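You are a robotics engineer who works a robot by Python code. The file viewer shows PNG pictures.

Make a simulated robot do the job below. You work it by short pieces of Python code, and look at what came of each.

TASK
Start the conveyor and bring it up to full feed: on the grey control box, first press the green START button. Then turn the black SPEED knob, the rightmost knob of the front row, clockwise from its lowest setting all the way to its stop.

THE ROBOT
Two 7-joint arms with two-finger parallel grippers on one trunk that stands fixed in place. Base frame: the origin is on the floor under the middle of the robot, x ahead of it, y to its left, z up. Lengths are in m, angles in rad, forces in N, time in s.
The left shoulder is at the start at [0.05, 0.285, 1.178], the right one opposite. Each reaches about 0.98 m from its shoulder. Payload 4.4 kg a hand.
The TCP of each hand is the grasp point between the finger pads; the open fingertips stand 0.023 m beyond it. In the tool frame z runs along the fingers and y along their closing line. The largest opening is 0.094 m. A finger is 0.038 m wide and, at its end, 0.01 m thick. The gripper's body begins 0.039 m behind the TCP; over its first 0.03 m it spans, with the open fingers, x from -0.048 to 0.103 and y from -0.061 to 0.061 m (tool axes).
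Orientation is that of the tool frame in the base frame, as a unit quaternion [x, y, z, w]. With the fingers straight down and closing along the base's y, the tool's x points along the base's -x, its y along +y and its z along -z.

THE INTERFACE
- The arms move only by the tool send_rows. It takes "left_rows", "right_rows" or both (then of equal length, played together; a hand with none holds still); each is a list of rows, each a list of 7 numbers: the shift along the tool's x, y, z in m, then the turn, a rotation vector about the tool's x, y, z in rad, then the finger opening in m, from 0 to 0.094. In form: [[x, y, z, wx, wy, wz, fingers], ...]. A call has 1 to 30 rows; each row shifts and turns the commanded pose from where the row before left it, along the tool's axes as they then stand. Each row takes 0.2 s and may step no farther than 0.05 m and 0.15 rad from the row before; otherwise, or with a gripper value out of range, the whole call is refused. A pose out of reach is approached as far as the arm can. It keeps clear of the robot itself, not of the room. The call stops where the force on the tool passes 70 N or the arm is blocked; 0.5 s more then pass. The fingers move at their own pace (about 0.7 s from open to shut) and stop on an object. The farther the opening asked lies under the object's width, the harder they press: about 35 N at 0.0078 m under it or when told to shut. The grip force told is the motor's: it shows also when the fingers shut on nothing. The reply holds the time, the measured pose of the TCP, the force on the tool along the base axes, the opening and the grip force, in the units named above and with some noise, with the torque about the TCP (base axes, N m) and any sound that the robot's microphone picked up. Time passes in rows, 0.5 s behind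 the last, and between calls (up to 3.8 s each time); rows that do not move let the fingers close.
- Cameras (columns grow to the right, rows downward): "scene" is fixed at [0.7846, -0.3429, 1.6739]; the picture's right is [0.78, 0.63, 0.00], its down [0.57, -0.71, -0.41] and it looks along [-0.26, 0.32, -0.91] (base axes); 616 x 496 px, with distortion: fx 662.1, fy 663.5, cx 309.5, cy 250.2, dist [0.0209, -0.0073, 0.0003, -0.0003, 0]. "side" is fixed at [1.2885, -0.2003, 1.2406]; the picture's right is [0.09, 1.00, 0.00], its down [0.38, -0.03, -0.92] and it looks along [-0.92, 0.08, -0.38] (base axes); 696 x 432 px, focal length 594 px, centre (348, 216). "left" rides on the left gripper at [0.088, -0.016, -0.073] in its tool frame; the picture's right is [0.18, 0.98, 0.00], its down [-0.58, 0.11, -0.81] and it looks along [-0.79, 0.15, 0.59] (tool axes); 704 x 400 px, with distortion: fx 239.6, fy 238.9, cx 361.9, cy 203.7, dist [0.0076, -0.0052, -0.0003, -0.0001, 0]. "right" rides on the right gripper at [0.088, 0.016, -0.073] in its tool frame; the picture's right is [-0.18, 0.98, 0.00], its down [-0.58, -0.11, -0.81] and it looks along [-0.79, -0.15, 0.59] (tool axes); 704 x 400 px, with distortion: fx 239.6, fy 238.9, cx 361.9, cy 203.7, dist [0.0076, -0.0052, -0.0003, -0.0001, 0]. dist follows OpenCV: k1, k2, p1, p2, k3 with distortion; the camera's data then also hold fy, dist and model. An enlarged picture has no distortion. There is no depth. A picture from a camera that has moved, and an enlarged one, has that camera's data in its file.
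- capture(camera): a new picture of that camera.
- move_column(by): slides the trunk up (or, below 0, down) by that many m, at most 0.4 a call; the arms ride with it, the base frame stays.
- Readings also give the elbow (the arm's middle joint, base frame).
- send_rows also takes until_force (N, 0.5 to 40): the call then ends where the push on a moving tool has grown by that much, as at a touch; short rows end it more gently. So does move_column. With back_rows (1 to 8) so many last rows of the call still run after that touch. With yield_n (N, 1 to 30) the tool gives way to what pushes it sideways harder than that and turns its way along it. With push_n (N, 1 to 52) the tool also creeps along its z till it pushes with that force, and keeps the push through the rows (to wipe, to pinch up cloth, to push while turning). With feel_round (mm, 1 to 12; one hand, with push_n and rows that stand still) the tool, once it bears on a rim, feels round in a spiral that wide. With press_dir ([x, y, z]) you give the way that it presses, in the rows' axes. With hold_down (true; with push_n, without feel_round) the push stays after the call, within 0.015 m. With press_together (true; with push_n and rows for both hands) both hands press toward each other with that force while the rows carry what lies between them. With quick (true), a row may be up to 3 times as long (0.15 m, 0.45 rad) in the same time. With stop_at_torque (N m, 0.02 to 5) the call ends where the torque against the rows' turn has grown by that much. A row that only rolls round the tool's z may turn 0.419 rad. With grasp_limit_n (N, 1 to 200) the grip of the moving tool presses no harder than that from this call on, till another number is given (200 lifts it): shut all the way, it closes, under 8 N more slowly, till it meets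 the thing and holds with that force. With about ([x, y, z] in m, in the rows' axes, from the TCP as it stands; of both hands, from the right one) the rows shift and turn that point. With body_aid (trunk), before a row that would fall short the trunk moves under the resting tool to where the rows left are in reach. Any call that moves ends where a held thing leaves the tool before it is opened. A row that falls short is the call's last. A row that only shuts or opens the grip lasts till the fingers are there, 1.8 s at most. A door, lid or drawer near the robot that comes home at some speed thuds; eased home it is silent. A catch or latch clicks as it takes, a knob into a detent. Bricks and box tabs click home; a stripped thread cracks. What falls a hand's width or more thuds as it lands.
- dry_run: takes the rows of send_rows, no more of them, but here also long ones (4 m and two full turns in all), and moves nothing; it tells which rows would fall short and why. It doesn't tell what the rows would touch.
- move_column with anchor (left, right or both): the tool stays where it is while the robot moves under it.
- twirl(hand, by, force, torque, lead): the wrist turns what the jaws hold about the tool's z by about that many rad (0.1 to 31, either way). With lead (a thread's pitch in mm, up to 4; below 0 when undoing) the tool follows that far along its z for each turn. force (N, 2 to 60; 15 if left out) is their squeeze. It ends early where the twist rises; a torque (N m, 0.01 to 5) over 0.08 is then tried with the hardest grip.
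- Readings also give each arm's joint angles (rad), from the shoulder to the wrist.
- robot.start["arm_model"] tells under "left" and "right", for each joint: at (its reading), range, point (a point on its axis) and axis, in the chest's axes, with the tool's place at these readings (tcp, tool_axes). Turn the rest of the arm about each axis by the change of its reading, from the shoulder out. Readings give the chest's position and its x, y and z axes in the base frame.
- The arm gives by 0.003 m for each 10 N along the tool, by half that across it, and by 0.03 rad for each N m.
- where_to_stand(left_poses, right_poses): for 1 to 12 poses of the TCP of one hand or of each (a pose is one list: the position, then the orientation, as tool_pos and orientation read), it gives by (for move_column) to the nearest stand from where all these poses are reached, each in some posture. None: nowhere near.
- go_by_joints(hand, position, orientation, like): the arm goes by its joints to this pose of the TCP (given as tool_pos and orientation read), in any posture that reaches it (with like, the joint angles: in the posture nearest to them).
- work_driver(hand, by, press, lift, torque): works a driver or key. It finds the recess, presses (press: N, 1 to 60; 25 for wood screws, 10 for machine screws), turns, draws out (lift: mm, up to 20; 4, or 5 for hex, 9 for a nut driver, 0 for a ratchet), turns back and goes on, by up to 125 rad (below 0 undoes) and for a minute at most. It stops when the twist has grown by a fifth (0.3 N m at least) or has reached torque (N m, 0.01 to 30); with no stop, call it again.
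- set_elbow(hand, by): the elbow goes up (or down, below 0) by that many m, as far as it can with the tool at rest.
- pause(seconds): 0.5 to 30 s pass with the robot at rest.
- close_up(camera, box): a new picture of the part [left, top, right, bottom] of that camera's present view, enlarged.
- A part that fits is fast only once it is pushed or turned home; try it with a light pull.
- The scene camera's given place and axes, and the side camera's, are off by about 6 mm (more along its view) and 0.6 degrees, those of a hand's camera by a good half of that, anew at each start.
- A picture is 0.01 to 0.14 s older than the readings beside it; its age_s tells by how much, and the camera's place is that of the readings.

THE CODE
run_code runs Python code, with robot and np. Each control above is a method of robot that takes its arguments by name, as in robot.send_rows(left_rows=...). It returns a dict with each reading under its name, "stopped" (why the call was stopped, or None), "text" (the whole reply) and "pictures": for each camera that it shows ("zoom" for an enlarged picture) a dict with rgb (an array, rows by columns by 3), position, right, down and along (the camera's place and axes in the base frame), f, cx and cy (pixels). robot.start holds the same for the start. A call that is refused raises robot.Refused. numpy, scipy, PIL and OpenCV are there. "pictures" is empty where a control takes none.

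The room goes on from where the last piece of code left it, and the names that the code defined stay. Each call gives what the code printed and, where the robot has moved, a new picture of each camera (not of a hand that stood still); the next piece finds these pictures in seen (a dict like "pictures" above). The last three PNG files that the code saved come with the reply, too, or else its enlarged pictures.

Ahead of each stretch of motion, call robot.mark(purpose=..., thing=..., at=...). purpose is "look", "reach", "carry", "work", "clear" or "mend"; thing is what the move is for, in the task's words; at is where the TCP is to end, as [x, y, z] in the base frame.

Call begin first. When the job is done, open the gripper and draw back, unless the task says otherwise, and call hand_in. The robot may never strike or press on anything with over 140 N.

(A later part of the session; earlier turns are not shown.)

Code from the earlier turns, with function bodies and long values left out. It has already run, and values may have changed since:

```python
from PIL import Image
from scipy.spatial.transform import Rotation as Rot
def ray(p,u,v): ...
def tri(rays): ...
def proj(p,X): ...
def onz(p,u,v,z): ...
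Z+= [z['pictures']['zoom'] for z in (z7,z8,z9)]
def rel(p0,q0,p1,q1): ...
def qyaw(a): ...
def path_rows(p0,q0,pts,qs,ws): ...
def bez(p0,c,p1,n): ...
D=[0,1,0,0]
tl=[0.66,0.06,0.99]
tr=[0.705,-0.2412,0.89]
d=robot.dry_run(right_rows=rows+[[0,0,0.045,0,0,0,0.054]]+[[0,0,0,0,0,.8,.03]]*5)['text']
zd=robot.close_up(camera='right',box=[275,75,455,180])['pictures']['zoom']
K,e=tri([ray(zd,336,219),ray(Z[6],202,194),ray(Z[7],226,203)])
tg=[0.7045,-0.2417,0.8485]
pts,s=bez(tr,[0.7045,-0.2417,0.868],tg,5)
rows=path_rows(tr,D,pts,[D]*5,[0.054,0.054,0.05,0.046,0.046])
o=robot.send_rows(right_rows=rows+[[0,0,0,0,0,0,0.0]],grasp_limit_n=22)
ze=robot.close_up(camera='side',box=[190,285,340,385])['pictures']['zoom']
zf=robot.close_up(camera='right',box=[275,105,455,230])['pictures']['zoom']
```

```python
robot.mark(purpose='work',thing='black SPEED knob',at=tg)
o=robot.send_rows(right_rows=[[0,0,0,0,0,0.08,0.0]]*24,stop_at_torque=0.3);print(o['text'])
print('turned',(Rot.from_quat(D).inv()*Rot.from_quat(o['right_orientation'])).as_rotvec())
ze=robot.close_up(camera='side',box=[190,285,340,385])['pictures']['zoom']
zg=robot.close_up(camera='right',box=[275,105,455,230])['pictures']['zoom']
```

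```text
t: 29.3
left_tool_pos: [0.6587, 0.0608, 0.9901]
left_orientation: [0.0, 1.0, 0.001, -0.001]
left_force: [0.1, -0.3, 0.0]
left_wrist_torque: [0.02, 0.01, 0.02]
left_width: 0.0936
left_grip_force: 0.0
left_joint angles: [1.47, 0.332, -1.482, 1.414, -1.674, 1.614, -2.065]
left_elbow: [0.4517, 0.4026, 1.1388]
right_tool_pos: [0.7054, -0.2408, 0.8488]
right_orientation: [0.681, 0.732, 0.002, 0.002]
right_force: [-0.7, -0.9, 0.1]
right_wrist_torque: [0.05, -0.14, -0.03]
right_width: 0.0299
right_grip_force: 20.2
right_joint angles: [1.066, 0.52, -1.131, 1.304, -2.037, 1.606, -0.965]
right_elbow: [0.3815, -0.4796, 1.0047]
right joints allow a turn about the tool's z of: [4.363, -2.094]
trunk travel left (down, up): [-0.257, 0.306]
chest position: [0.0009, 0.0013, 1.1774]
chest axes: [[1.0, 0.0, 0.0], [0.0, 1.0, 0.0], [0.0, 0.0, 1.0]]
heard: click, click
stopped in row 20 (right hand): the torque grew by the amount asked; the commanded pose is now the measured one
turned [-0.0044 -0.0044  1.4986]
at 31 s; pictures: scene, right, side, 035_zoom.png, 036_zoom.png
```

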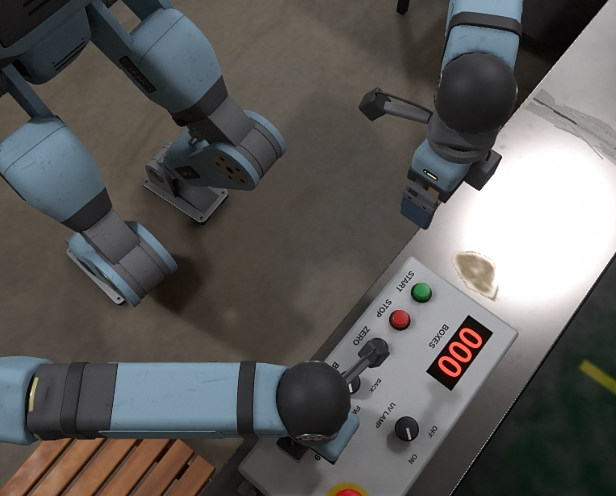

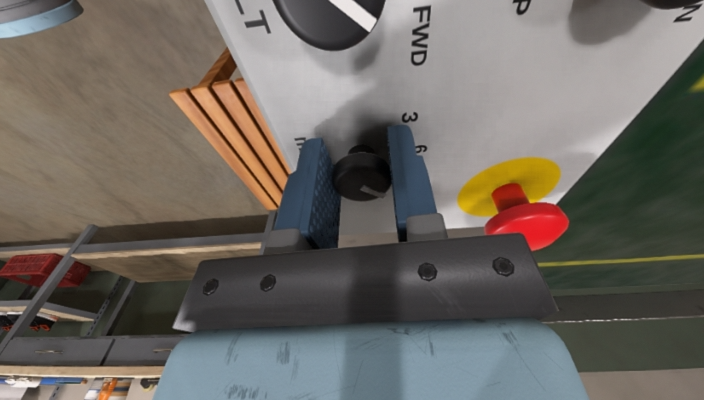

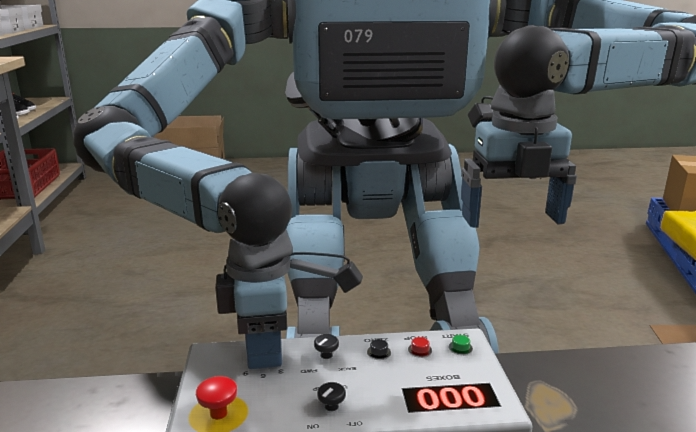

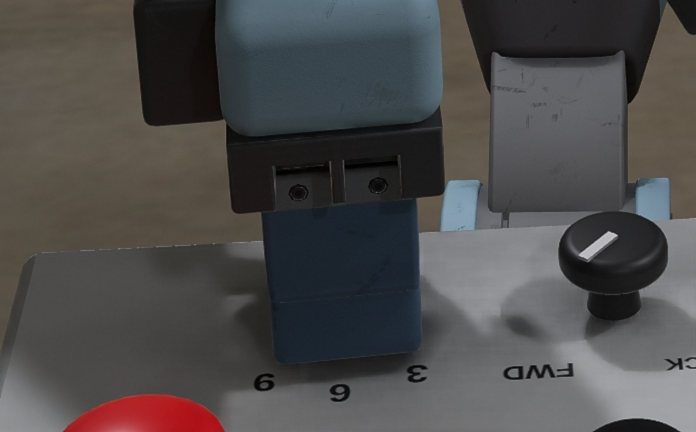

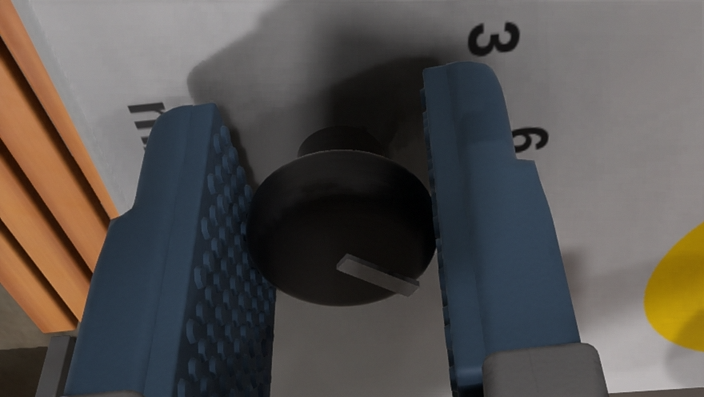

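```python
def ang(p,a,b,z=0.842):
    d=onz(p,*b,z)-onz(p,*a,z);return np.degrees(np.arctan2(d[1],d[0]))
print('before',ang(zf,(339,256),(405,290)),'after',ang(zg,(342,263),(414,290)))
c=np.array([.7051,-.2421])
for n,uv in (('3',(465,231)),('6',(369,273)),('9',(262,263))):
    d=onz(zd,*uv,0.816)[:2]-c;print(n,np.degrees(np.arctan2(d[1],d[0])))
```

```text
before 41.132575310419824 after -37.0068447186073
3 36.513045935341495
6 -1.4081461133710629
9 -39.395137670543335
at 31 s; pictures: none, as the robot has not moved
```

```python
q=o['right_orientation'];p=np.array(o['right_tool_pos'])
te=[0.68,-0.26,0.98]
pts,s=bez(p,p+[0,0,0.09],te,7)
rows=[[0,0,0,0,0,0,0.054]]+path_rows(p,q,pts,[q]*7,[0.054,0.054,0.065,0.08,0.094,0.094,0.094])
robot.mark(purpose='clear',thing='black SPEED knob',at=te)
o=robot.send_rows(right_rows=rows);print(o['text'])
zh=robot.close_up(camera='side',box=[220,310,360,410])['pictures']['zoom']
zi=robot.close_up(camera='side',box=[160,300,540,432])['pictures']['zoom']
```

```text
t: 34.2
left_tool_pos: [0.6588, 0.0607, 0.9899]
left_orientation: [0.0, 1.0, 0.001, -0.001]
left_force: [0.6, 0.9, 0.2]
left_wrist_torque: [-0.01, -0.01, 0.0]
left_width: 0.0936
left_grip_force: 0.0
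left_joint angles: [1.47, 0.332, -1.482, 1.414, -1.674, 1.614, -2.065]
left_elbow: [0.4517, 0.4026, 1.1388]
right_tool_pos: [0.6783, -0.2623, 0.9799]
right_orientation: [0.681, 0.733, 0.002, 0.003]
right_force: [0.5, 0.9, -0.3]
right_wrist_torque: [0.02, -0.01, 0.04]
right_width: 0.094
right_grip_force: 0.0
right_joint angles: [1.187, 0.621, -1.068, 1.494, -1.915, 1.801, -0.89]
right_elbow: [0.3797, -0.5157, 1.057]
right joints allow a turn about the tool's z of: [4.014, -2.094]
trunk travel left (down, up): [-0.257, 0.306]
chest position: [0.001, 0.0012, 1.1774]
chest axes: [[1.0, 0.0, -0.0001], [0.0, 1.0, 0.0001], [0.0001, -0.0001, 1.0]]
at 34 s; pictures: scene, right, side, 039_zoom.png, 040_zoom.png
```

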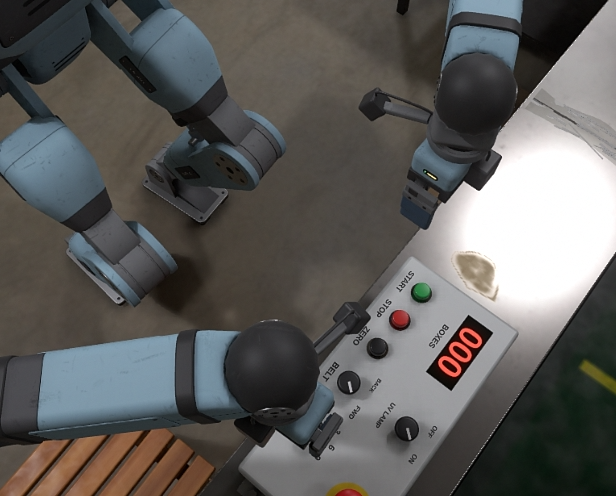

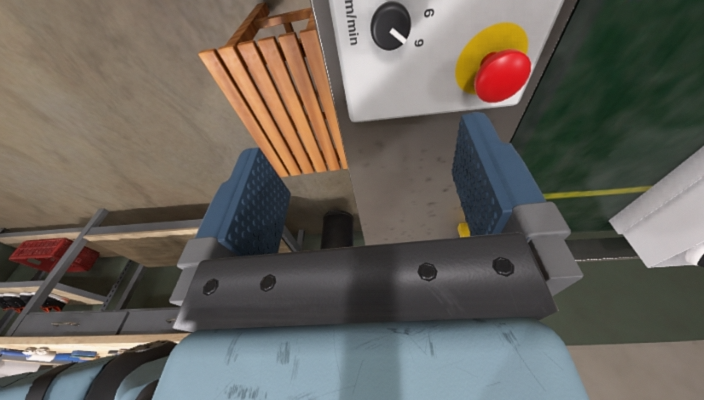

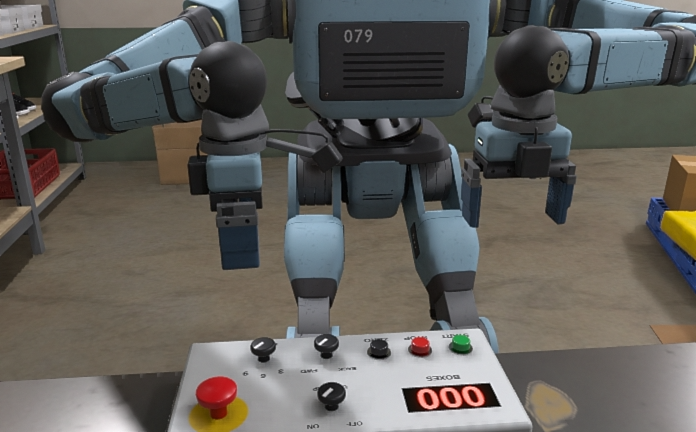

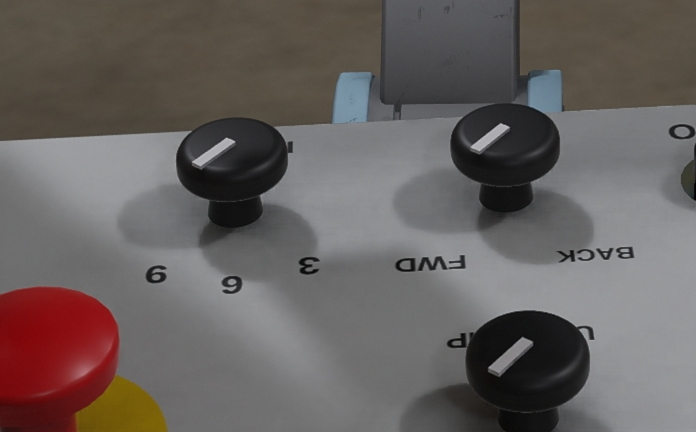

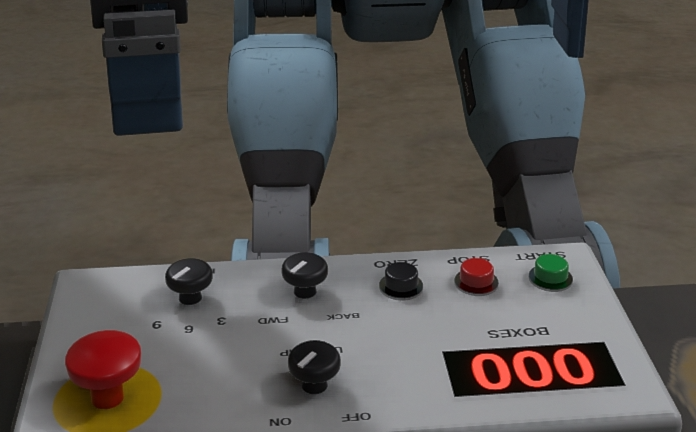

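```python
a=robot.capture(camera='left');b=robot.capture(camera='left')
print(a.get('t'),b.get('t'))
Image.fromarray(np.vstack([a['pictures']['left']['rgb'],b['pictures']['left']['rgb']])).save('belt.png')
```

```text
None None
at 34 s; pictures: belt.png
```

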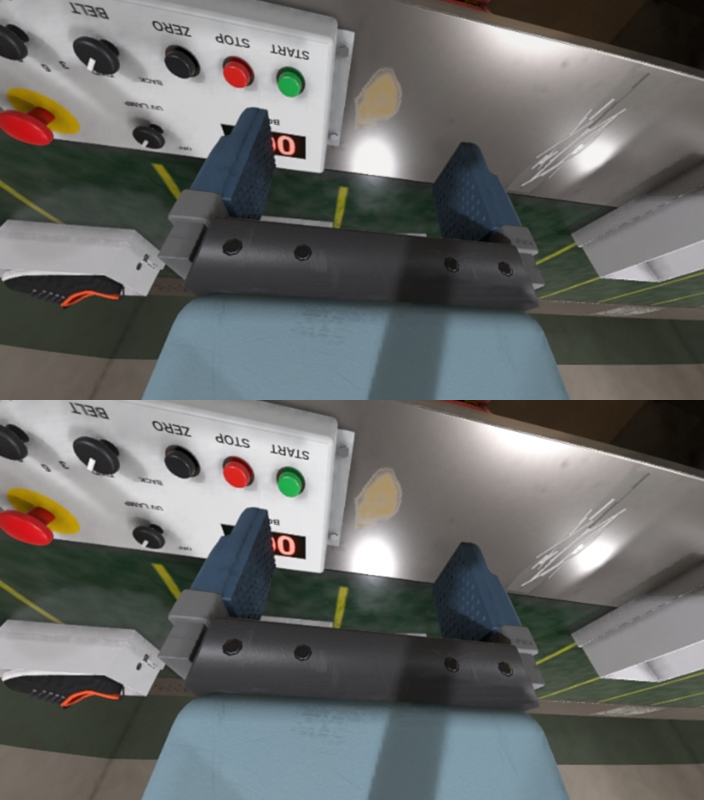

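Request:
hand_in()

```text
Handed in.
```

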